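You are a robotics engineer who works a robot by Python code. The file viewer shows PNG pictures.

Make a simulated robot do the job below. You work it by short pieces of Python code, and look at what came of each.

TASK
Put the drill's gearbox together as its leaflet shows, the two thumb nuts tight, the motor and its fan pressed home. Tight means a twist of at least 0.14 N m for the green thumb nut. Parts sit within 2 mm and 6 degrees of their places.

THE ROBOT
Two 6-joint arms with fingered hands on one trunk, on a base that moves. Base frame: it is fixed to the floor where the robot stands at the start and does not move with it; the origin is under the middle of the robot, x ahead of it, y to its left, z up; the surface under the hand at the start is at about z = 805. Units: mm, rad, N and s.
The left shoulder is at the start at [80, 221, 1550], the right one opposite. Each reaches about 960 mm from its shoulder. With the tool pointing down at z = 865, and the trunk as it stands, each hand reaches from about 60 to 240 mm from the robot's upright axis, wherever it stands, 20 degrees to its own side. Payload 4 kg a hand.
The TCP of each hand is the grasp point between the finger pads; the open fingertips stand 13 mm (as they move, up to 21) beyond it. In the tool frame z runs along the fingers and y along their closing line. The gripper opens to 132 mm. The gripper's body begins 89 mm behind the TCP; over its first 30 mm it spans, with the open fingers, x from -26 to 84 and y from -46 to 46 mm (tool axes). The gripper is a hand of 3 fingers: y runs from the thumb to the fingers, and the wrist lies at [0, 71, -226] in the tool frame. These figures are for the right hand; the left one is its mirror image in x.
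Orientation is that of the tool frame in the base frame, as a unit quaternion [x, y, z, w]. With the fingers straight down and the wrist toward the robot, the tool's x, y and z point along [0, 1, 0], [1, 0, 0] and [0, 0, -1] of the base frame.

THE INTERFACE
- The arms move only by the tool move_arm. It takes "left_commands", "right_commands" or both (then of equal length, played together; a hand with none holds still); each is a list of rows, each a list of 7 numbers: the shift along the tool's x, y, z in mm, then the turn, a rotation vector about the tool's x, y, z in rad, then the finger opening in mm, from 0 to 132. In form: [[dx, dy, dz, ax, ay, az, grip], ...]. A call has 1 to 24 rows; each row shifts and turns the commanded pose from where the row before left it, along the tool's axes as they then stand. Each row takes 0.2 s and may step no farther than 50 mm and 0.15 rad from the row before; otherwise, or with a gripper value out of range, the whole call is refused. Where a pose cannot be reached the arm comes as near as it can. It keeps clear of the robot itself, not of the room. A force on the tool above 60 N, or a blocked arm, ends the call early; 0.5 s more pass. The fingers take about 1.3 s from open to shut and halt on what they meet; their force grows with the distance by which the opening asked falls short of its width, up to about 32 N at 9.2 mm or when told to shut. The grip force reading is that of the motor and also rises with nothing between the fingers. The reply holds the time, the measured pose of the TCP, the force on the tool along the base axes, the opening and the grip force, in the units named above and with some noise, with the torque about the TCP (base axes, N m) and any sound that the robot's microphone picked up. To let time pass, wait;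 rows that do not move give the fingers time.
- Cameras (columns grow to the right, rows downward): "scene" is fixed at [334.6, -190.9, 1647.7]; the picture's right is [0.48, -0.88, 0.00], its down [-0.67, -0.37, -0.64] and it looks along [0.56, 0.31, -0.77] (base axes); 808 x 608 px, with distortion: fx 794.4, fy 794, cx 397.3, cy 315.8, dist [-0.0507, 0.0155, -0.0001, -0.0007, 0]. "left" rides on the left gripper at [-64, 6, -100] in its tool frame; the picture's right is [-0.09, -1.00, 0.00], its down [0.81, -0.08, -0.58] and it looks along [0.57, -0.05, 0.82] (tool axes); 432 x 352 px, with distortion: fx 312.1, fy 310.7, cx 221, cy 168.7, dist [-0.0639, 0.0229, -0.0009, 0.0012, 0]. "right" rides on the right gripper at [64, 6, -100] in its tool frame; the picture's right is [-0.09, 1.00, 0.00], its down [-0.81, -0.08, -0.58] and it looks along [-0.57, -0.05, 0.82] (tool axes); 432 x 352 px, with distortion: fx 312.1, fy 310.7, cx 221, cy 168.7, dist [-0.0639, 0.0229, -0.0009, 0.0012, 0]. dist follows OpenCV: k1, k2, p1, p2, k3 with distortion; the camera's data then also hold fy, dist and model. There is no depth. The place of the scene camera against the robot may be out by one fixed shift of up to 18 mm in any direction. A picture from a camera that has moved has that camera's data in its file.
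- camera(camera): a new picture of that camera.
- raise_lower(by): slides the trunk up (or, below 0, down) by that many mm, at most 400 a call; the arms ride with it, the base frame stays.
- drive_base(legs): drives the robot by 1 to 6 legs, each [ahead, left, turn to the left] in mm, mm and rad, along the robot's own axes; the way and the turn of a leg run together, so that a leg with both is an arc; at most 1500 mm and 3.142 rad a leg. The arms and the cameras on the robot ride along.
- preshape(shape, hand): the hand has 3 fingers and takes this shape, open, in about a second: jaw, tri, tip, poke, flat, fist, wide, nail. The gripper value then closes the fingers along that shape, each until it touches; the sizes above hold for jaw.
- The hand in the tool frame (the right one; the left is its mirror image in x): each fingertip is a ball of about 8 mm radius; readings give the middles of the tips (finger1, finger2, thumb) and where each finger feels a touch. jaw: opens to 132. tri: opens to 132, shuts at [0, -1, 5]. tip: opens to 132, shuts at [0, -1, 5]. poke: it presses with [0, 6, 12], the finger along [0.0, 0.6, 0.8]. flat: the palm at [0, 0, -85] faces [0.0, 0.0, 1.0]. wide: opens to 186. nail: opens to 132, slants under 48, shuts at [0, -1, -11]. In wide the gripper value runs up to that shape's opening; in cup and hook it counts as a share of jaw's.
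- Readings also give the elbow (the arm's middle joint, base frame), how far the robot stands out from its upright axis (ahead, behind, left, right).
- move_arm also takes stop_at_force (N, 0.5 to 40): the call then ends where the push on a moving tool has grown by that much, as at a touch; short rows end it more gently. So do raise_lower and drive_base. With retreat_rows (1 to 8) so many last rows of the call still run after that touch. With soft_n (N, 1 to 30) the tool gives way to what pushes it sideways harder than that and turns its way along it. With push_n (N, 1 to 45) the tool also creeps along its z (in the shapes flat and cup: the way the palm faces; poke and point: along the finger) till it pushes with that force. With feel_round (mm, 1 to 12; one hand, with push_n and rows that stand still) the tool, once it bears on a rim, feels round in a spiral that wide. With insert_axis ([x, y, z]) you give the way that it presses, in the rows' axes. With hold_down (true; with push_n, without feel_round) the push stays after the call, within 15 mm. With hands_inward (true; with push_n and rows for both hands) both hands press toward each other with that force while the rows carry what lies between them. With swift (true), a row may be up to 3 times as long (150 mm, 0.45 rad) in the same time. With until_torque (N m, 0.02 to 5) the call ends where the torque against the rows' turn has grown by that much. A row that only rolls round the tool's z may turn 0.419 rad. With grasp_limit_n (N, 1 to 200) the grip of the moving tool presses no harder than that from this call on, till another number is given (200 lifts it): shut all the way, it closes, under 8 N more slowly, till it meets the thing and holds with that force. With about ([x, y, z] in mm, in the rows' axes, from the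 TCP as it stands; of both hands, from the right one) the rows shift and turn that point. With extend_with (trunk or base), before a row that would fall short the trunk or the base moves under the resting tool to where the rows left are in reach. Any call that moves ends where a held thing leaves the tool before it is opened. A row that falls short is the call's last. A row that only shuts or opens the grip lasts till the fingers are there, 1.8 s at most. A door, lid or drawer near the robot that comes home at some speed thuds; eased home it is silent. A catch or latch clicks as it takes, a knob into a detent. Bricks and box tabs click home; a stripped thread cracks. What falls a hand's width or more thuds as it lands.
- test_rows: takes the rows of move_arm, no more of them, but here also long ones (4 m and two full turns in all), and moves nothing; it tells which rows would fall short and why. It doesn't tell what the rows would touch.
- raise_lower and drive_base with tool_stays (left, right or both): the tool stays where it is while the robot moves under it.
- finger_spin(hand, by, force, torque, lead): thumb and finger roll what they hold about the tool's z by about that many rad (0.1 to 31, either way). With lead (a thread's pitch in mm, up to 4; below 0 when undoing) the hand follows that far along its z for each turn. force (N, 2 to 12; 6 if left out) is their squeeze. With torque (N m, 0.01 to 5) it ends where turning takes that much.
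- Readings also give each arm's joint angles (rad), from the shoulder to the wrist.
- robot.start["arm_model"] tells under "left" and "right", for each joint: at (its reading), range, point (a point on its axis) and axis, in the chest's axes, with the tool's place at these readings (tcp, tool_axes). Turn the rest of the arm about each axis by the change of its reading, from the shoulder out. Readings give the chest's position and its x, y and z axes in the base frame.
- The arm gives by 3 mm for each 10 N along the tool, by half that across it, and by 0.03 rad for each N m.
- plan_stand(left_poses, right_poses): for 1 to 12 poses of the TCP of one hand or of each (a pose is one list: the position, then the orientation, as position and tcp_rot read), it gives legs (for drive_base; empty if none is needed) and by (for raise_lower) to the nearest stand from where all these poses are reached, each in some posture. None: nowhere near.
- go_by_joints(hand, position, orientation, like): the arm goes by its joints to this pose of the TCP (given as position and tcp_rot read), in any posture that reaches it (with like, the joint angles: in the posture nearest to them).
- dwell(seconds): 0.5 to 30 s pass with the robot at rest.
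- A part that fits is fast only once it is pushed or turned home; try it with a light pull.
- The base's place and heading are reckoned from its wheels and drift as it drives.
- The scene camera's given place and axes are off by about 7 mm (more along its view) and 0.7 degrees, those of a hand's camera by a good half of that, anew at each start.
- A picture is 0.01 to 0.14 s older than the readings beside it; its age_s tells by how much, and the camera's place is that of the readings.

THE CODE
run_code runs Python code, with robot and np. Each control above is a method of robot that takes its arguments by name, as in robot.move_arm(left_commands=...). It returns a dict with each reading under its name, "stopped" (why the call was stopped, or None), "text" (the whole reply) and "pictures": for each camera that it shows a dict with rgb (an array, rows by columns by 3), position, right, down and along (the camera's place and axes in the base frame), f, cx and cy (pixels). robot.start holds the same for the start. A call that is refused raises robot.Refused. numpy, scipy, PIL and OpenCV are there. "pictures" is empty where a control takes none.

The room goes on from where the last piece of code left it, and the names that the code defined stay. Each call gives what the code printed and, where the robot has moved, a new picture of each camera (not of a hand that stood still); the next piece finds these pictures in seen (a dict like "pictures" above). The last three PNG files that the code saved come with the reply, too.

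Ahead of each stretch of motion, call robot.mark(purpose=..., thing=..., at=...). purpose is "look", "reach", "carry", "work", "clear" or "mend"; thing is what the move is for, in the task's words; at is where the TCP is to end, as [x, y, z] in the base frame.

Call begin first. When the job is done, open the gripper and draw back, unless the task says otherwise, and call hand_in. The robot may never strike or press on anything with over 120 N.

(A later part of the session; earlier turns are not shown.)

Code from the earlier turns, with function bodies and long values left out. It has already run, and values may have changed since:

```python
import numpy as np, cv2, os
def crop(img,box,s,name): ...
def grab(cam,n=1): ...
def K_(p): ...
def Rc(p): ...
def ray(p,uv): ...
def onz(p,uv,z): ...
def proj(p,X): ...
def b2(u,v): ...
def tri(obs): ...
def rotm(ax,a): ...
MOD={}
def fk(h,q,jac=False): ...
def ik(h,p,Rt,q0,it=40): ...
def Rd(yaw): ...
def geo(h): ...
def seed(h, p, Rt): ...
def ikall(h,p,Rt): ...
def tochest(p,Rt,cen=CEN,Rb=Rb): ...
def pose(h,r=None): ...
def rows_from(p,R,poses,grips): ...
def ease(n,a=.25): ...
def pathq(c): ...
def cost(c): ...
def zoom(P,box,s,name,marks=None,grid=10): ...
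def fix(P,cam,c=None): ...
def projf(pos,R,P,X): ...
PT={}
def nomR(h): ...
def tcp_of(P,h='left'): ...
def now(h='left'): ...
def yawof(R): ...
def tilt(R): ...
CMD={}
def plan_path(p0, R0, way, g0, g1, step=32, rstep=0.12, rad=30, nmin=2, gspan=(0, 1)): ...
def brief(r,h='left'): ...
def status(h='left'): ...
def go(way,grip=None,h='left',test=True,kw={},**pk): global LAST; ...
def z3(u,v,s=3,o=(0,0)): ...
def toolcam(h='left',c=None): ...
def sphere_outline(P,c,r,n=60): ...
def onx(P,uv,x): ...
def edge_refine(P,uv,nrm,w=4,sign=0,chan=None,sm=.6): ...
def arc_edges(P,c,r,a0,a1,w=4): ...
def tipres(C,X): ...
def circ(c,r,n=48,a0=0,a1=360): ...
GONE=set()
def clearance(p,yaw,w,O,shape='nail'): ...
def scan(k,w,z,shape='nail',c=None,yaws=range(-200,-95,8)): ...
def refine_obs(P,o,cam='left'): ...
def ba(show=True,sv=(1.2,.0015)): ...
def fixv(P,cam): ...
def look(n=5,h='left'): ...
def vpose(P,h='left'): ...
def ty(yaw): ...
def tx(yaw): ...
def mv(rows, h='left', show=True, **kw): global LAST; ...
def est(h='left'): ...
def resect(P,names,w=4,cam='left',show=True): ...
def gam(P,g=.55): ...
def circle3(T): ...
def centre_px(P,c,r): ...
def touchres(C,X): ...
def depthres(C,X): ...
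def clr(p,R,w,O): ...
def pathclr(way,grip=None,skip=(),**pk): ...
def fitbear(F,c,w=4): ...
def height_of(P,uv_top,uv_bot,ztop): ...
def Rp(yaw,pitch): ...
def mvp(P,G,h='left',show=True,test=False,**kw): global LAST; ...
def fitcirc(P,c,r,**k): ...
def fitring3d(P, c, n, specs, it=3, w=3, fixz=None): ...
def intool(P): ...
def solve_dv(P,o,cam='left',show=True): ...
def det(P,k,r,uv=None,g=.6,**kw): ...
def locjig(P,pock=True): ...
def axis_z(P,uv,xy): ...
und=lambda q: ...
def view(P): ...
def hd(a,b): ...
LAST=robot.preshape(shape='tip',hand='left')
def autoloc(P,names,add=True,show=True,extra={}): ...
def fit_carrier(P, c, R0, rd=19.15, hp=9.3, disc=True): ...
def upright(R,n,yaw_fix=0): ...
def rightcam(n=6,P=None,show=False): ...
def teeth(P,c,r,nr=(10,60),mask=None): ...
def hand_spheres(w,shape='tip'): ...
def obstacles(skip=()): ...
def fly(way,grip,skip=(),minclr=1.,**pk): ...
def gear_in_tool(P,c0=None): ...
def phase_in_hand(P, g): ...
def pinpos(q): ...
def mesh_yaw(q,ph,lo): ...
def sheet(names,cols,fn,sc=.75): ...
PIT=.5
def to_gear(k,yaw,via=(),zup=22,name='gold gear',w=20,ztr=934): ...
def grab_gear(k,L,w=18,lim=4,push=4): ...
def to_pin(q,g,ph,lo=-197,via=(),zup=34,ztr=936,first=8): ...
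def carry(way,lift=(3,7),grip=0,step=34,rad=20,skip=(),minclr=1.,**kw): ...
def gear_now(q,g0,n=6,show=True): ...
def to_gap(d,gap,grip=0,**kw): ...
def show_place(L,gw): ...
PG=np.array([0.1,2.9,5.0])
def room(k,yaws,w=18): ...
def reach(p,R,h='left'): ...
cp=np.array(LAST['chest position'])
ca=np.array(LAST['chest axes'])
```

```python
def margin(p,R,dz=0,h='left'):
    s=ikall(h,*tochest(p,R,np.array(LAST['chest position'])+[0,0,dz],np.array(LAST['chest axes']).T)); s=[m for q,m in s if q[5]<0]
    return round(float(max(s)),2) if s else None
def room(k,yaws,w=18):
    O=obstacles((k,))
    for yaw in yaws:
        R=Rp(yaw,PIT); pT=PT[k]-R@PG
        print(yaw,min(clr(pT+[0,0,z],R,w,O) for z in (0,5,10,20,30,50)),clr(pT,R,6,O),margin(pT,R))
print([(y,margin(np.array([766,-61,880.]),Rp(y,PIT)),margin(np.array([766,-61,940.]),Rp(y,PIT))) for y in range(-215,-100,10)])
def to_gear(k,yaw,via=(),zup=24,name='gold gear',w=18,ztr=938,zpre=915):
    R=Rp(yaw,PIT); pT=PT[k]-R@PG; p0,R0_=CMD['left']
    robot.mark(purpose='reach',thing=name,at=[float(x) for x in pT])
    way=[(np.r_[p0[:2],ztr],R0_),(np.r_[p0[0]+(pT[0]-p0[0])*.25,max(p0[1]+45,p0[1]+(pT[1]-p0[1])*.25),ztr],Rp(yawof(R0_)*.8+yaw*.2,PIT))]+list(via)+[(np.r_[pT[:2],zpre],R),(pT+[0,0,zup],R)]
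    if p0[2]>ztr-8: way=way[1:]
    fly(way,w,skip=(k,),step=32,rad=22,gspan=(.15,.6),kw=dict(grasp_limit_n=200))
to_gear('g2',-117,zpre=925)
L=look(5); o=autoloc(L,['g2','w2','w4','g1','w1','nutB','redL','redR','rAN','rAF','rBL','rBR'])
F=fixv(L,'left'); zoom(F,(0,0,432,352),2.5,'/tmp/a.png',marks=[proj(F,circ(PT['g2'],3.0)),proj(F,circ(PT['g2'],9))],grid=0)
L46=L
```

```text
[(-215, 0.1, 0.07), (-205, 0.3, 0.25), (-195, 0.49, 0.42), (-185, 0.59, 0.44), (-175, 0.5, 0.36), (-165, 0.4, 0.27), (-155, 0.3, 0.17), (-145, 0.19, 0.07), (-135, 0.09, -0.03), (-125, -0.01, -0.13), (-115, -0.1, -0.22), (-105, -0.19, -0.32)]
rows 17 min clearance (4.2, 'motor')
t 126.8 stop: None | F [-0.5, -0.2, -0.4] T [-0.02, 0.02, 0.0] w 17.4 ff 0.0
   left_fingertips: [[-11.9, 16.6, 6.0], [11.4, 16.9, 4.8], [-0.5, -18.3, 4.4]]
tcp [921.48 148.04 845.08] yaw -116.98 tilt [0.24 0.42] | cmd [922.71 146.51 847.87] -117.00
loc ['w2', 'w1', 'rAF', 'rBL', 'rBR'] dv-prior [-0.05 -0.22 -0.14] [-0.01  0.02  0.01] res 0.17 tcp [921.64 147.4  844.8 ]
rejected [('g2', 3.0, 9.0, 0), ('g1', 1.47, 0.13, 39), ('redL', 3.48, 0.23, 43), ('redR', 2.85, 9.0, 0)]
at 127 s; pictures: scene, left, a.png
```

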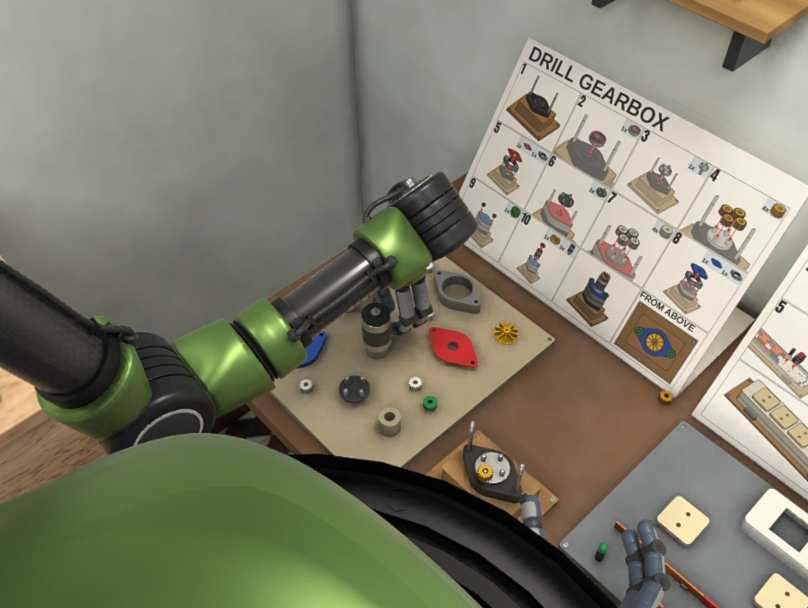

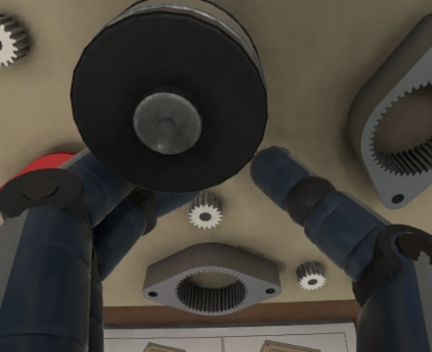

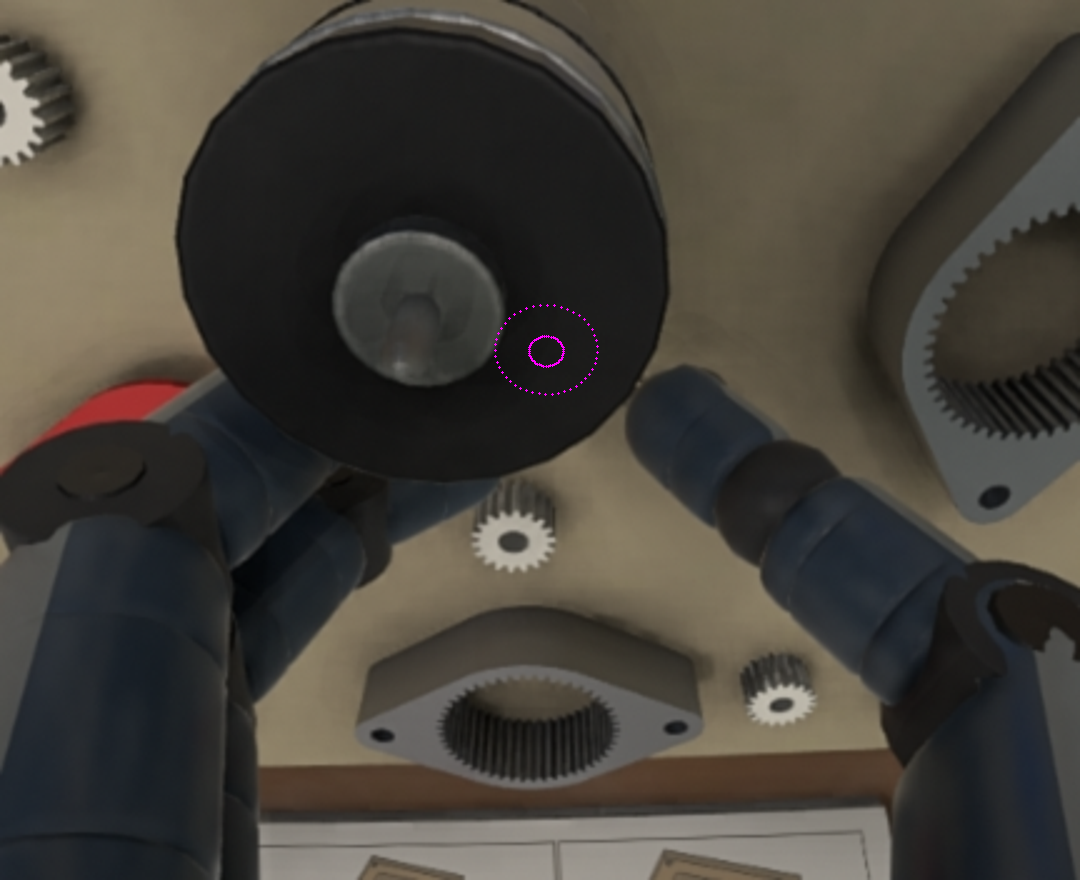

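```python
def grab_gear(k,L,w=18,lim=4,push=4):
    p,R=vpose(L); d=PT[k]-(p+R@PG); print('to go',d); dz=d[2]+1.2
    mv([((d[0]*.6,d[1]*.6,dz*.25),w),((d[0]*.4,d[1]*.4,dz*.4),w),((0,0,dz*.25),w),((0,0,dz*.1),w)],show=False)
    assert not LAST['stopped'] and LAST['left_contact_force'][2]<8, LAST['text']
    mv([((0,0,-.5),w),((0,0,0),w),((0,0,0),w)],push_n=push)
    print('z',est()[2]); assert est()[2]<PT[k][2]+7.5
    mv([((0,0,0),0),((0,0,0),0)],push_n=push,grasp_limit_n=lim)
    mv([((0,0,0),0),((0,0,0),0)],push_n=7,grasp_limit_n=2.5)
    return look(4)
A=grab_gear('g2',L46); LA3=A
o=autoloc(A,['w2','w1','rAF','rBL','rBR'],add=False)
```

```text
to go [  1.07  -0.89 -20.93]
t 129.1 stop: None | F [-1.1, 0.0, 5.0] T [0.01, 0.08, -0.01] w 19.2 ff 0.2
   left_mean force: [-1.08, 0.11, 4.25]
   left_fingertips: [[-12.0, 16.4, 4.9], [11.4, 16.9, 4.8], [-0.4, -16.9, 3.2]]
   left_touch: [[-10.7, 15.1, 14.1], [12.1, 16.0, 13.8], [-0.6, -19.3, 13.6]]
   est [923.28 145.74 823.37] moved [-0.98 -1.06 -2.8 ] cmd [923.28 145.74 823.37] yaw -116.93
z 823.3713144435012
t 130.1 stop: None | F [0.7, -1.1, 1.8] T [0.0, 0.01, 0.03] w 5.9 ff 3.4
   left_mean force: [0.14, 0.19, 4.81]
   left_fingertips: [[-10.8, 11.2, 5.7], [12.3, 9.9, 5.4], [0.2, -10.7, 3.4]]
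   left_touch: [[-8.4, 8.8, 8.4], [6.7, 7.1, 5.9], [0.7, -5.0, 5.3]]
   est [923.54 145.47 823.74] moved [ 0.26 -0.27  0.37] cmd [923.54 145.47 823.74] yaw -116.92
t 131.0 stop: None | F [-1.8, 0.4, 8.2] T [0.02, 0.04, 0.0] w 4.1 ff 2.4
   left_mean force: [-0.74, 0.17, 5.47]
   left_fingertips: [[-10.8, 11.2, 5.7], [12.6, 10.6, 4.9], [0.2, -10.7, 3.4]]
   left_touch: [[-8.1, 9.4, 8.7], [8.2, 7.9, 7.1], [0.1, -7.5, 9.4]]
   est [923.43 146.09 824.14] moved [-0.11  0.62  0.4 ] cmd [923.43 146.09 824.14] yaw -116.91
loc ['w1', 'rAF', 'rBL', 'rBR'] dv-prior [-0.08 -0.    0.31] [ 0.    0.   -0.01] res 0.09 tcp [923.35 146.09 824.45]
rejected [('w2', 3.0, 9.0, 0)]
at 131 s; pictures: scene, left
```

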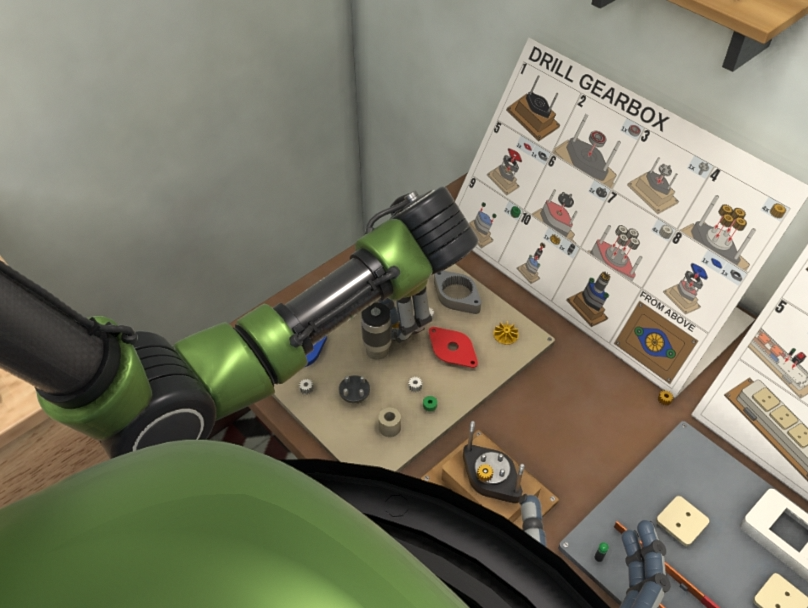

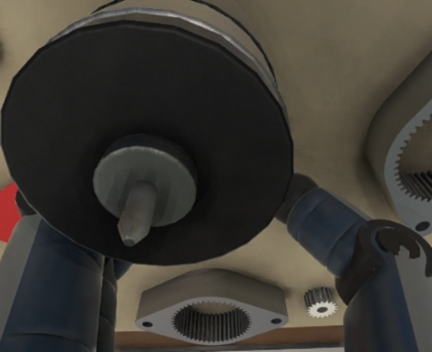

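```python
g=np.array([0.3,3.2,5.1]); ph=(-4.0-yawof(vpose(LA3)[1])+10)%20-10
def to_pin(q,g,ph,lo=-197,via=(),zup=34,ztr=936,zl=905):
    yaw=mesh_yaw(q,ph,lo); R=Rp(yaw,PIT); pT=pinpos(q)-R@g; p0,R0_=CMD['left']; print('yaw',yaw)
    way=[(np.r_[p0[:2],max(p0[2]+10,zl)],R0_)]+list(via)+[(np.r_[pT[0]+(p0[0]-pT[0])*.3,pT[1]+(p0[1]-pT[1])*.3+25,ztr],Rp(yaw*.8+yawof(R0_)*.2,PIT)),(np.r_[pT[:2],ztr],R),(pT+[0,0,zup],R)]
    O=obstacles(); print('clear at pin',min(clr(pT+[0,0,z],R,12,O) for z in (8,15,25,35,45)),'margins',margin(pT+[0,0,8],R),margin(np.r_[pT[:2],ztr],R))
    return way,pT
for lo in (-190,-170): to_pin('N',g,ph,lo=lo)
```

```text
yaw -186.7524389397688
clear at pin (9.6, 'stud') margins 0.6 0.48
yaw -166.75243893976884
clear at pin (7.0, 'stud') margins 0.44 0.31
at 131 s; pictures: none, as the robot has not moved
```

```python
way,pT=to_pin('N',g,ph,lo=-170,zl=930)
robot.mark(purpose='carry',thing='gold gear',at=[float(x) for x in pT+[0,0,9]])
carry(way,skip=('g2',)); GONE.add('g2')
L,gw,d=gear_now('N',g); L47=L; show_place(L,gw); print(phase_in_hand(L,g),ph)
```

```text
yaw -166.75243893976884
clear at pin (7.0, 'stud') margins 0.44 0.31
rows 17 min clr (4.2, 'motor')
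t 135.0 stop: None | F [1.0, 0.2, -0.9] T [0.02, -0.01, -0.03] w 4.0 ff 2.7
   left_fingertips: [[-10.8, 11.2, 5.7], [12.6, 10.6, 4.9], [0.2, -10.7, 3.4]]
   left_touch: [[-6.1, 7.8, 6.0], [5.7, 7.3, 6.0], [-0.1, -3.9, 6.0]]
   est [771.59 -47.79 901.72] moved [-151.84 -193.88   77.59] cmd [771.89 -47.05 905.63] yaw -166.69 tilt [0.35 0.36]
b2 (2.88, 0.05, 48) sLt (1.38, 0.03, 48)
loc ['b2', 'sLt'] dv-prior [-0.93  0.2  -0.32] [ 0.01  0.01 -0.  ] res 0.04 tcp [770.66 -47.59 901.4 ]
in tool [-0.31  3.14  5.1 ] (np.float64(3.1246459623479876), 0.043736777098589696, 48) used [-0.03  3.12  5.52] | d [  1.23   0.17 -29.36] gap 20.057491561587607
(np.float64(-3.004898330935731), [np.float64(-2.2), np.float64(-4.7), np.float64(-2.4), np.float64(-4.6)]) -7.081874278905914
at 135 s; pictures: scene, left, a.png, b.png
```

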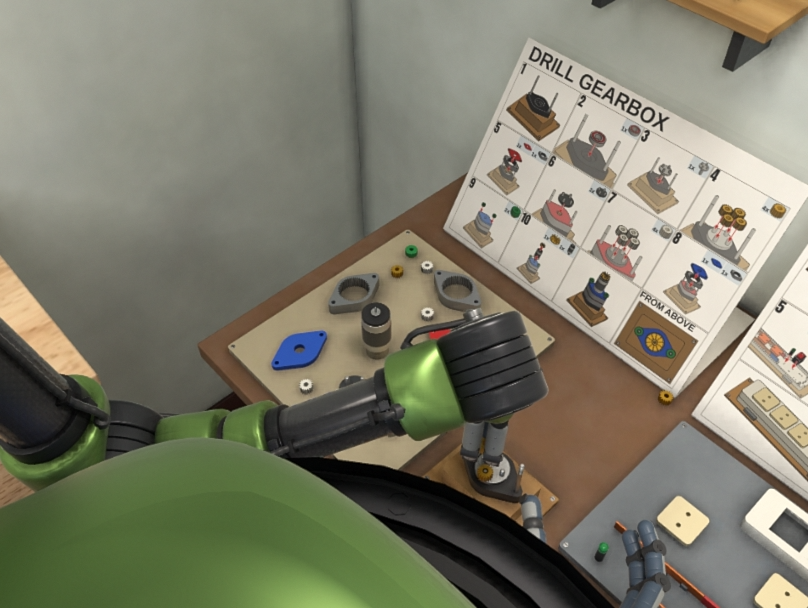

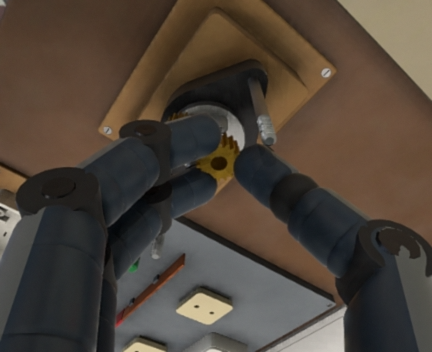

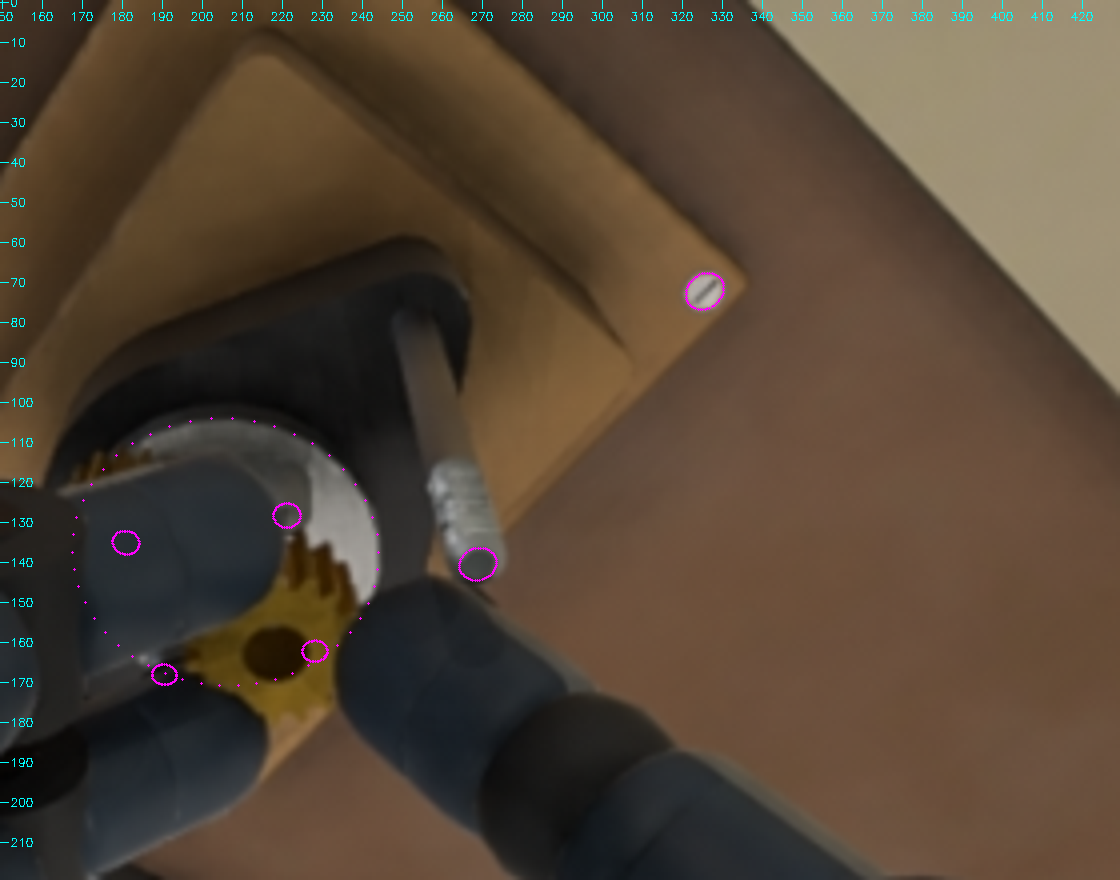

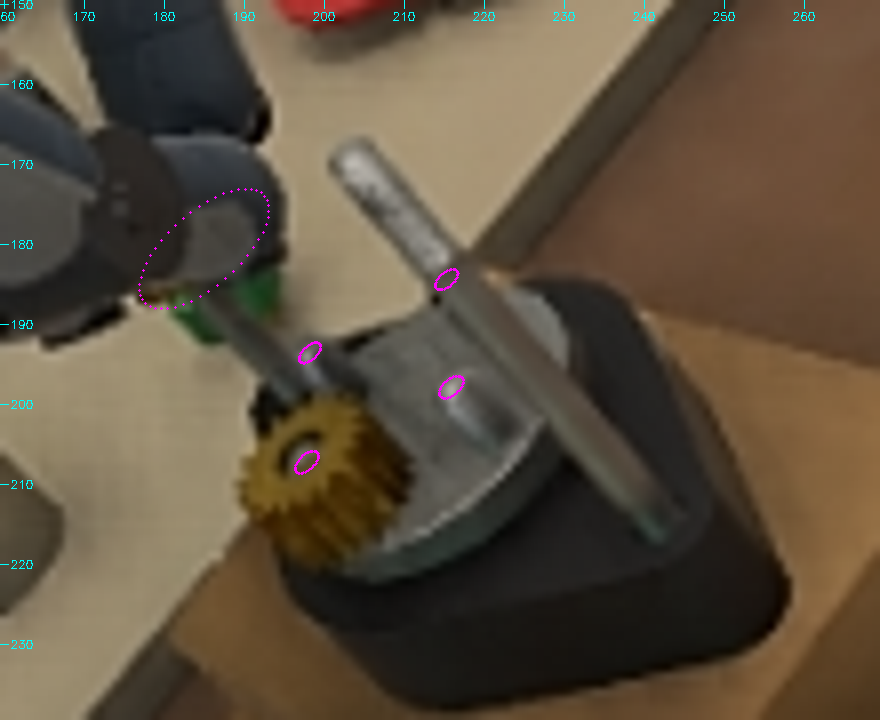

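```python
def locjig(P,show=True):
    o={}
    for k in ('b2','b4','b1','b3'):
        u=proj(fixv(P,'left'),PT[k])
        if not(7<u[0]<425 and 7<u[1]<345): continue
        try: a=det(P,k,2.85,sign=-1,w=4)
        except Exception: continue
        if a[3]>42 and a[2]<.09 and abs(a[1]-2.85)<.15: o[k]=a[0]
    if o: solve_dv(P,o,show=False)
    best=None; u0=proj(fixv(P,'left'),PT['sLt'])
    for du in (-5,0,5):
        for dv_ in (-5,0,5):
            try: b=det(P,'sLt',1.5,uv=u0+[du,dv_],w=2.5,thr=.8)
            except Exception: continue
            sc=b[2]+abs(b[1]-1.5)*.5+(48-b[3])*.01
            if best is None or sc<best[0]: best=(sc,b)
    if best and best[0]<.25: o['sLt']=best[1][0]
    else: print('no stud',best)
    return solve_dv(P,o,show=show) if o else o
def to_gap(d,gap,grip=0,dyaw=0,g=None,**kw):
    dz=d[2]+9.3+gap; d=np.array(d,float)
    if dyaw:
        R=CMD['left'][1]; d[:2]+=((R@g)-(rotm((0,0,1),np.radians(dyaw))@R@g))[:2]
    return mv([((d[0]*.6,d[1]*.6,dz*.3,dyaw*.6),grip),((d[0]*.4,d[1]*.4,dz*.42,dyaw*.4),grip),((0,0,dz*.22),grip),((0,0,dz*.06),grip),((0,0,0),grip)],**kw)
L,gw,d=gear_now('N',g)
to_gap(d,1.2,dyaw=-4,g=g)
L,gw,d=gear_now('N',g); L48=L; show_place(L,gw)
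```

```text
loc ['b2', 'sLt'] dv-prior [ 0.8  -1.06  1.12] [0.02 0.19 0.03] res 2.96 tcp [772.39 -48.85 902.84]
in tool [-0.31  3.14  5.1 ] (np.float64(3.1276694894618893), 0.04236589750754716, 48) used [-0.03  3.12  5.52] | d [ -0.48   1.43 -30.81] gap 21.50814001708859
t 136.0 stop: None | F [-0.4, -0.7, 0.7] T [0.0, 0.01, 0.0] w 4.0 ff 2.8
   left_fingertips: [[-10.8, 11.2, 5.7], [12.6, 10.6, 4.9], [0.2, -10.7, 3.4]]
   left_touch: [[-5.8, 8.2, 6.1], [5.9, 6.6, 5.2], [0.4, -4.2, 5.9]]
   est [772.44 -46.17 882.58] moved [  0.85   1.61 -19.14] cmd [771.48 -45.84 885.32] yaw -170.72
loc ['b2', 'sLt'] dv-prior [-0.67 -0.21 -1.32] [-0.02 -0.01 -0.02] res 0.22 tcp [771.77 -46.38 881.26]
in tool [-0.34  3.14  5.1 ] (np.float64(3.1419270298018707), 0.03762932914591266, 48) used [-0.04  3.12  5.54] | d [ 0.16 -1.24 -9.2 ] gap -0.09970192458154159
at 136 s; pictures: scene, left, a.png, b.png
```

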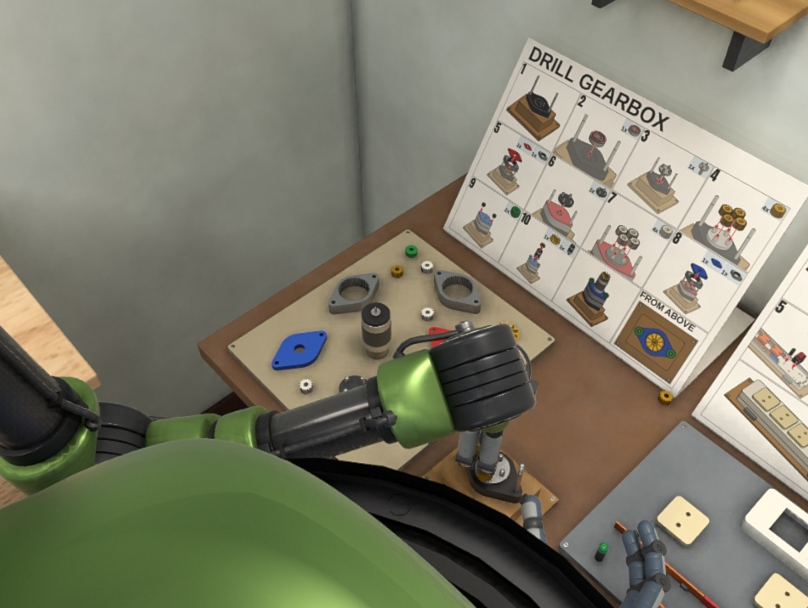

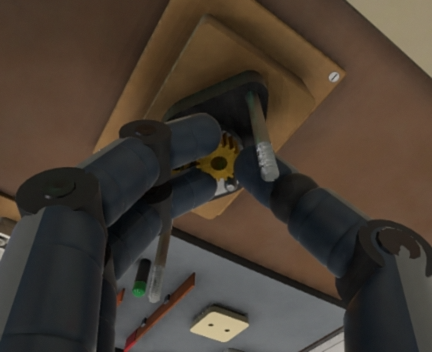

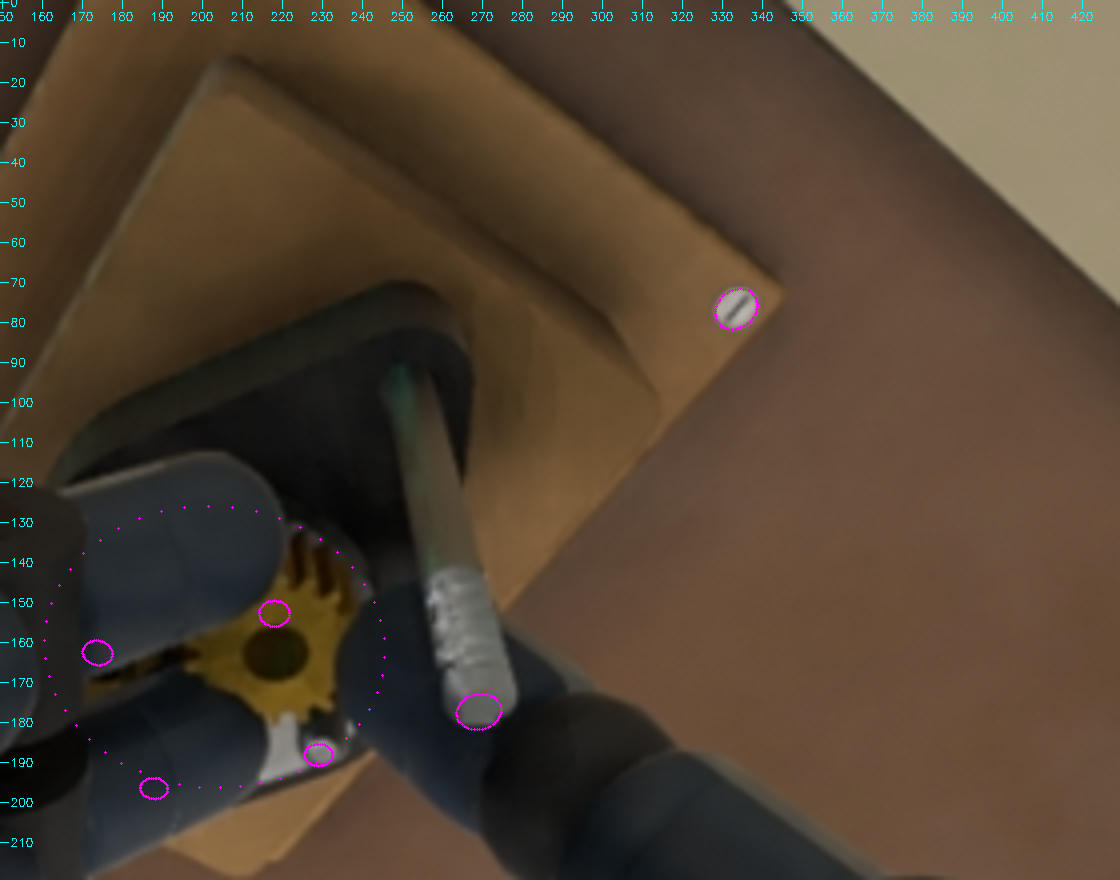

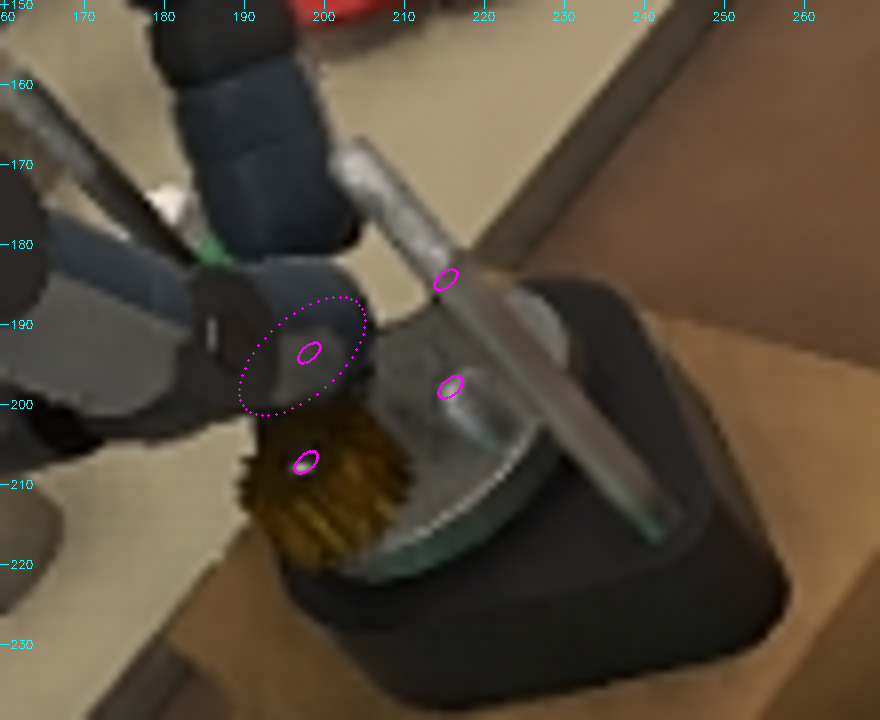

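```python
def locjig(P,show=True):
    o={}
    for k in ('b2','b4','b1','b3'):
        u=proj(fixv(P,'left'),PT[k])
        if not(7<u[0]<425 and 7<u[1]<345): continue
        try: a=det(P,k,2.85,sign=-1,w=4)
        except Exception: continue
        if a[3]>42 and a[2]<.09 and abs(a[1]-2.85)<.15: o[k]=a[0]
    if o: solve_dv(P,o,show=False)
    cand=[]; u0=proj(fixv(P,'left'),PT['sLt']); dv0=P['dv'].copy()
    for du in (-4,0,4):
        for dv_ in (-4,0,4):
            P['dv']=dv0
            try: b=det(P,'sLt',1.5,uv=u0+[du,dv_],w=2.5,thr=.8)
            except Exception: continue
            solve_dv(P,dict(o,sLt=b[0]),show=False); res=np.abs(proj(fixv(P,'left'),np.array([PT[k] for k in list(o)+['sLt']]))-np.array(list(o.values())+[b[0]])).max()
            cand.append((b[2]+abs(b[1]-1.5)*.5+(48-b[3])*.01+max(0,res-.25)*.5,b))
    best=min(cand,key=lambda c:c[0])
    if best[0]<.25: o['sLt']=best[1][0]
    else: print('NO STUD',best)
    P['ok']='sLt' in o and len(o)>1
    return solve_dv(P,o,show=show) if o else o
mv([((d[0],d[1],0),0),((0,0,0),0),((0,0,0),0)])
L,gw,d=gear_now('N',g); L49=L; show_place(L,gw)
```

```text
t 136.7 stop: None | F [0.4, -0.6, 0.2] T [0.0, 0.01, 0.03] w 4.0 ff 2.5
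   left_mean force: [0.42, 0.09, 0.16]
   left_fingertips: [[-10.8, 11.2, 5.7], [12.6, 10.6, 4.9], [0.2, -10.7, 3.4]]
   left_touch: [[-5.2, 7.8, 6.0], [6.2, 7.1, 6.2], [-0.2, -4.1, 6.1]]
   est [772.15 -47.05 881.75] moved [-0.29 -0.88 -0.84] cmd [771.64 -47.08 885.32] yaw -170.68
loc ['b2', 'sLt'] dv-prior [-0.92 -0.03 -0.75] [-0.01 -0.04 -0.02] res 0.22 tcp [771.24 -47.08 880.99]
in tool [-0.31  3.16  5.1 ] (np.float64(3.139312617325128), 0.034735448536528324, 48) used [-0.03  3.14  5.52] | d [ 0.71 -0.52 -8.96] gap -0.34234286547773607
at 137 s; pictures: scene, a.png, b.png
```

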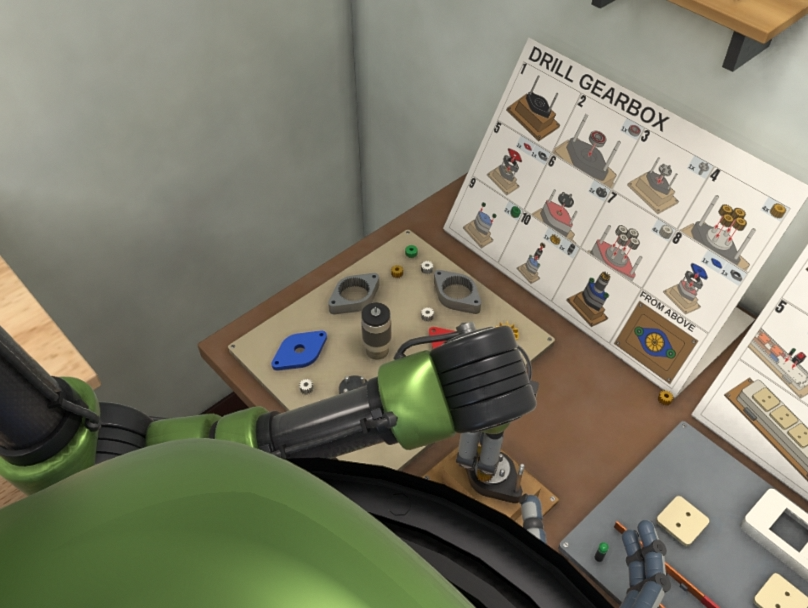

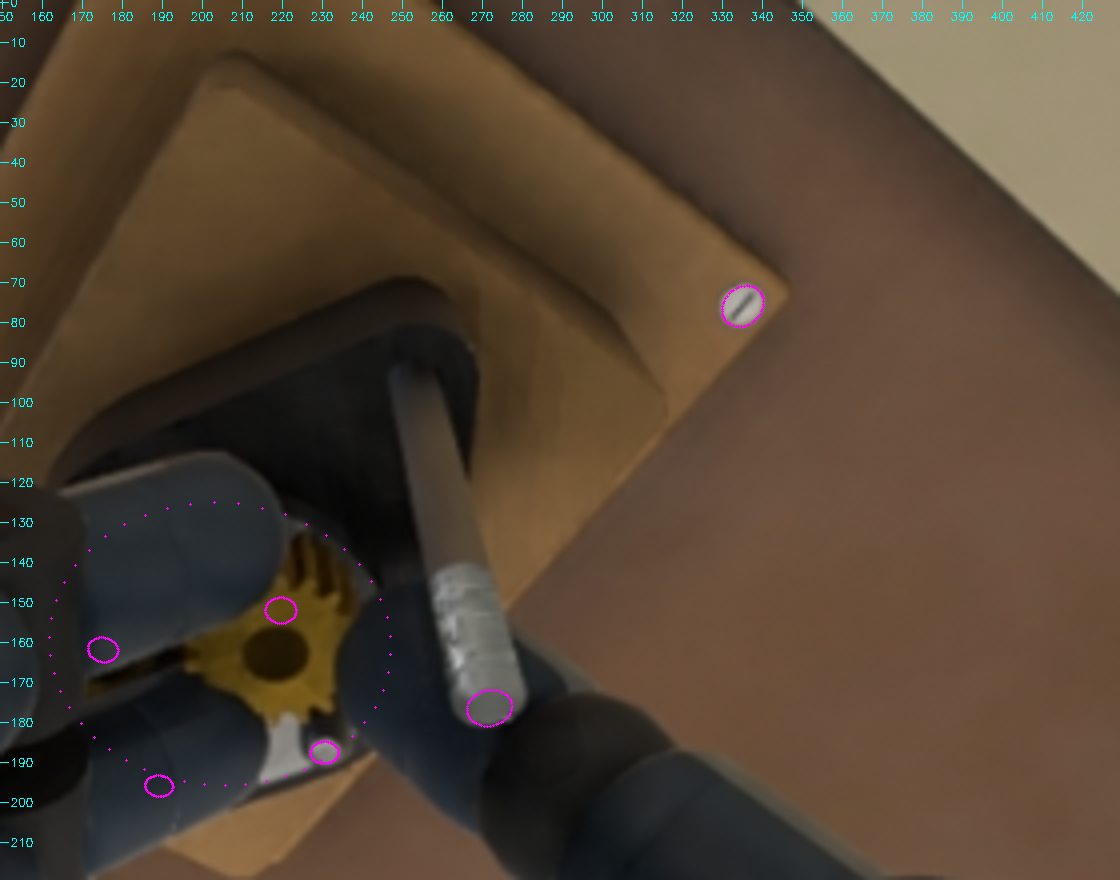

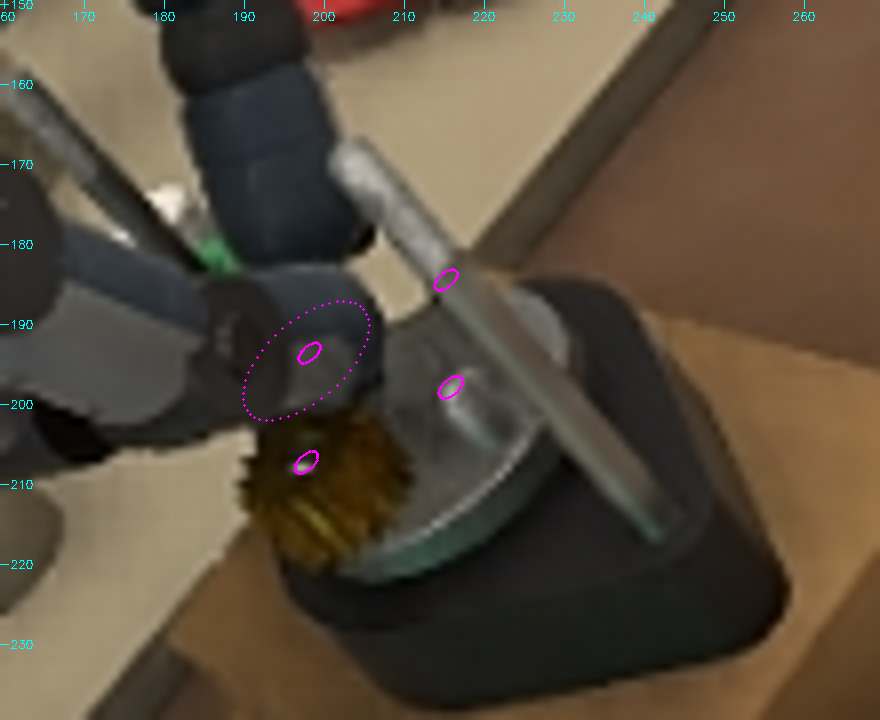

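```python
def centre(q,g,d,tol=.55,n=2,dz=0):
    for i in range(n):
        if np.hypot(*d[:2])<tol: break
        mv([((d[0]*.9,d[1]*.9,dz),0),((0,0,0),0)],show=False); dz=0; print('F',LAST['left_contact_force'])
        L,gw,d=gear_now(q,g)
        assert L['ok']
    return d
def release(q,name='gold gear',w=12):
    robot.mark(purpose='clear',thing=name,at=[float(x) for x in CMD['left'][0]+[0,0,50]])
    mv([((0,0,0),w),((0,0,0),w)])
    L=look(6); locjig(L); show_place(L,pinpos(q)+[0,0,0.1]); return L
d=centre('N',g,d,n=1)
if np.hypot(*d[:2])<.6: L50=release('N')
```

```text
F [-0.1, -0.3, 0.1]
loc ['b2', 'sLt'] dv-prior [-0.34  0.83 -1.95] [-0.    0.03 -0.01] res 0.13 tcp [772.3  -47.85 880.33]
in tool [-0.32  3.14  5.1 ] (np.float64(3.1351836514605593), 0.03857101469520674, 48) used [-0.04  3.12  5.53] | d [-0.36  0.24 -8.29] gap -1.0146308190713178
t 138.4 stop: None | F [0.6, -0.7, 0.3] T [0.01, 0.02, -0.04] w 9.9 ff 0.2
   left_mean force: [0.06, -0.11, 0.11]
   left_fingertips: [[-11.9, 15.1, 6.3], [12.5, 14.4, 4.6], [-0.6, -15.0, 5.1]]
   est [772.86 -48.79 882.54] moved [ 0.21 -0.11  0.26] cmd [772.28 -47.55 885.32] yaw -170.71
loc ['b2', 'sLt'] dv-prior [-0.75  0.68 -1.32] [-0.   -0.04 -0.01] res 0.2 tcp [772.1  -48.11 881.22]
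at 138 s; pictures: scene, left, a.png, b.png
```

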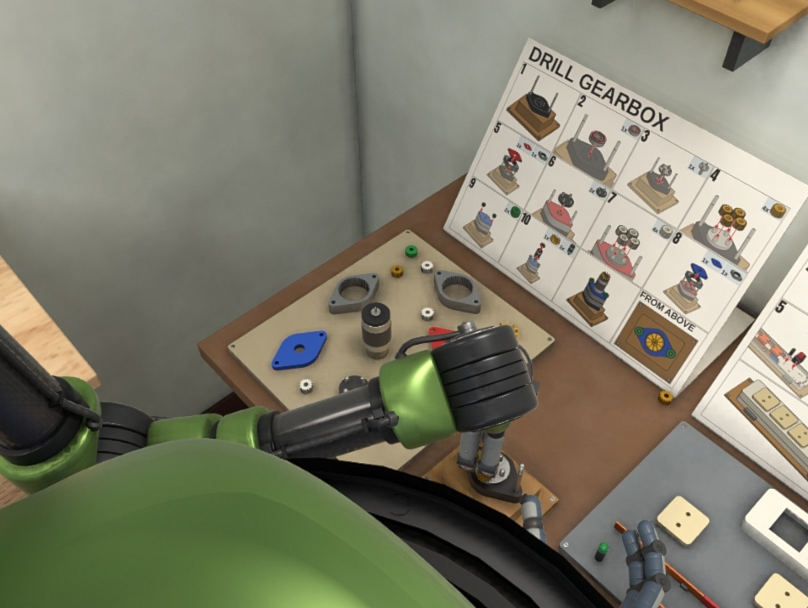

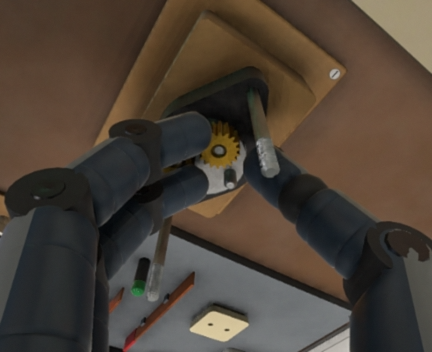

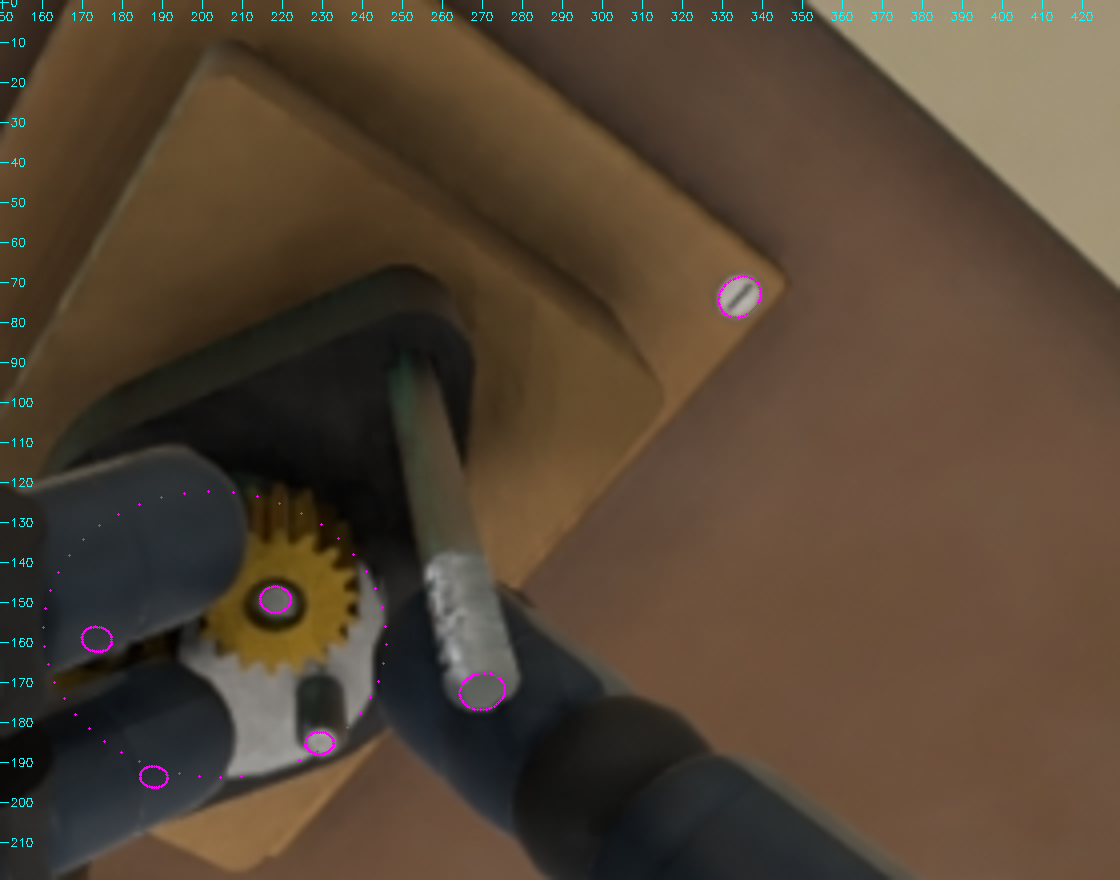

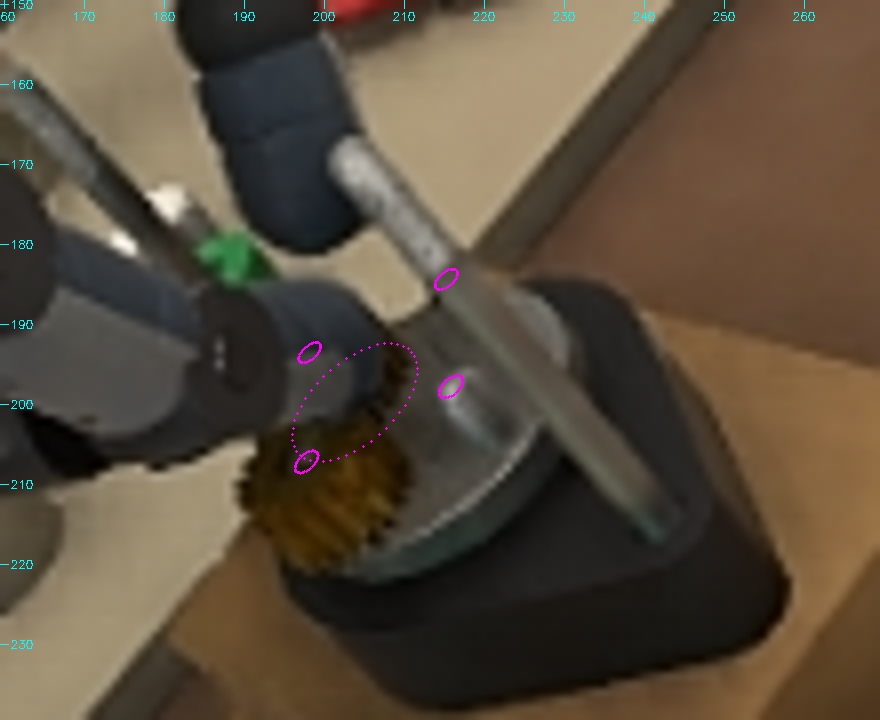

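```python
room('g1',(-156,-150,-144,-138))
to_gear('g1',-148,zpre=915)
L=look(5); o=autoloc(L,['g1','w2','w1','nutA','redL','redR','rAN','rAF','rBL','rBR'])
F=fixv(L,'left'); zoom(F,(0,0,432,352),2.5,'/tmp/a.png',marks=[proj(F,circ(PT['g1'],3.0)),proj(F,circ(PT['g1'],9))],grid=0)
L51=L
```

```text
-156 (2.9, 'ringA') (4.1, 'ringA') 0.57
-150 (5.1, 'ringA') (5.6, 'ringA') 0.68
-144 (7.4, 'ringA') (7.1, 'ringA') 0.8
-138 (9.4, 'ringA') (8.8, 'ringA') 0.77
rows 18 min clearance (8.6, 'stud')
t 143.1 stop: None | F [0.7, -0.4, -0.2] T [-0.04, 0.01, 0.03] w 16.9 ff 0.0
   left_fingertips: [[-11.8, 15.5, 4.4], [12.2, 17.1, 6.3], [0.1, -17.9, 3.2]]
tcp [1015.61  198.24  845.32] yaw -148.02 tilt [0.58 0.66] | cmd [1014.8   197.09  847.88] -148.00
loc ['g1', 'w1', 'rAF', 'rBL'] dv-prior [-0.84  0.34 -0.16] [0.01 0.01 0.03] res 0.24 tcp [1015.31  197.12  845.4 ]
rejected [('w2', 3.41, 0.03, 13), ('nutA', 6.28, 0.08, 27), ('rBR', 5.57, 0.12, 14)]
at 143 s; pictures: scene, left, a.png
```

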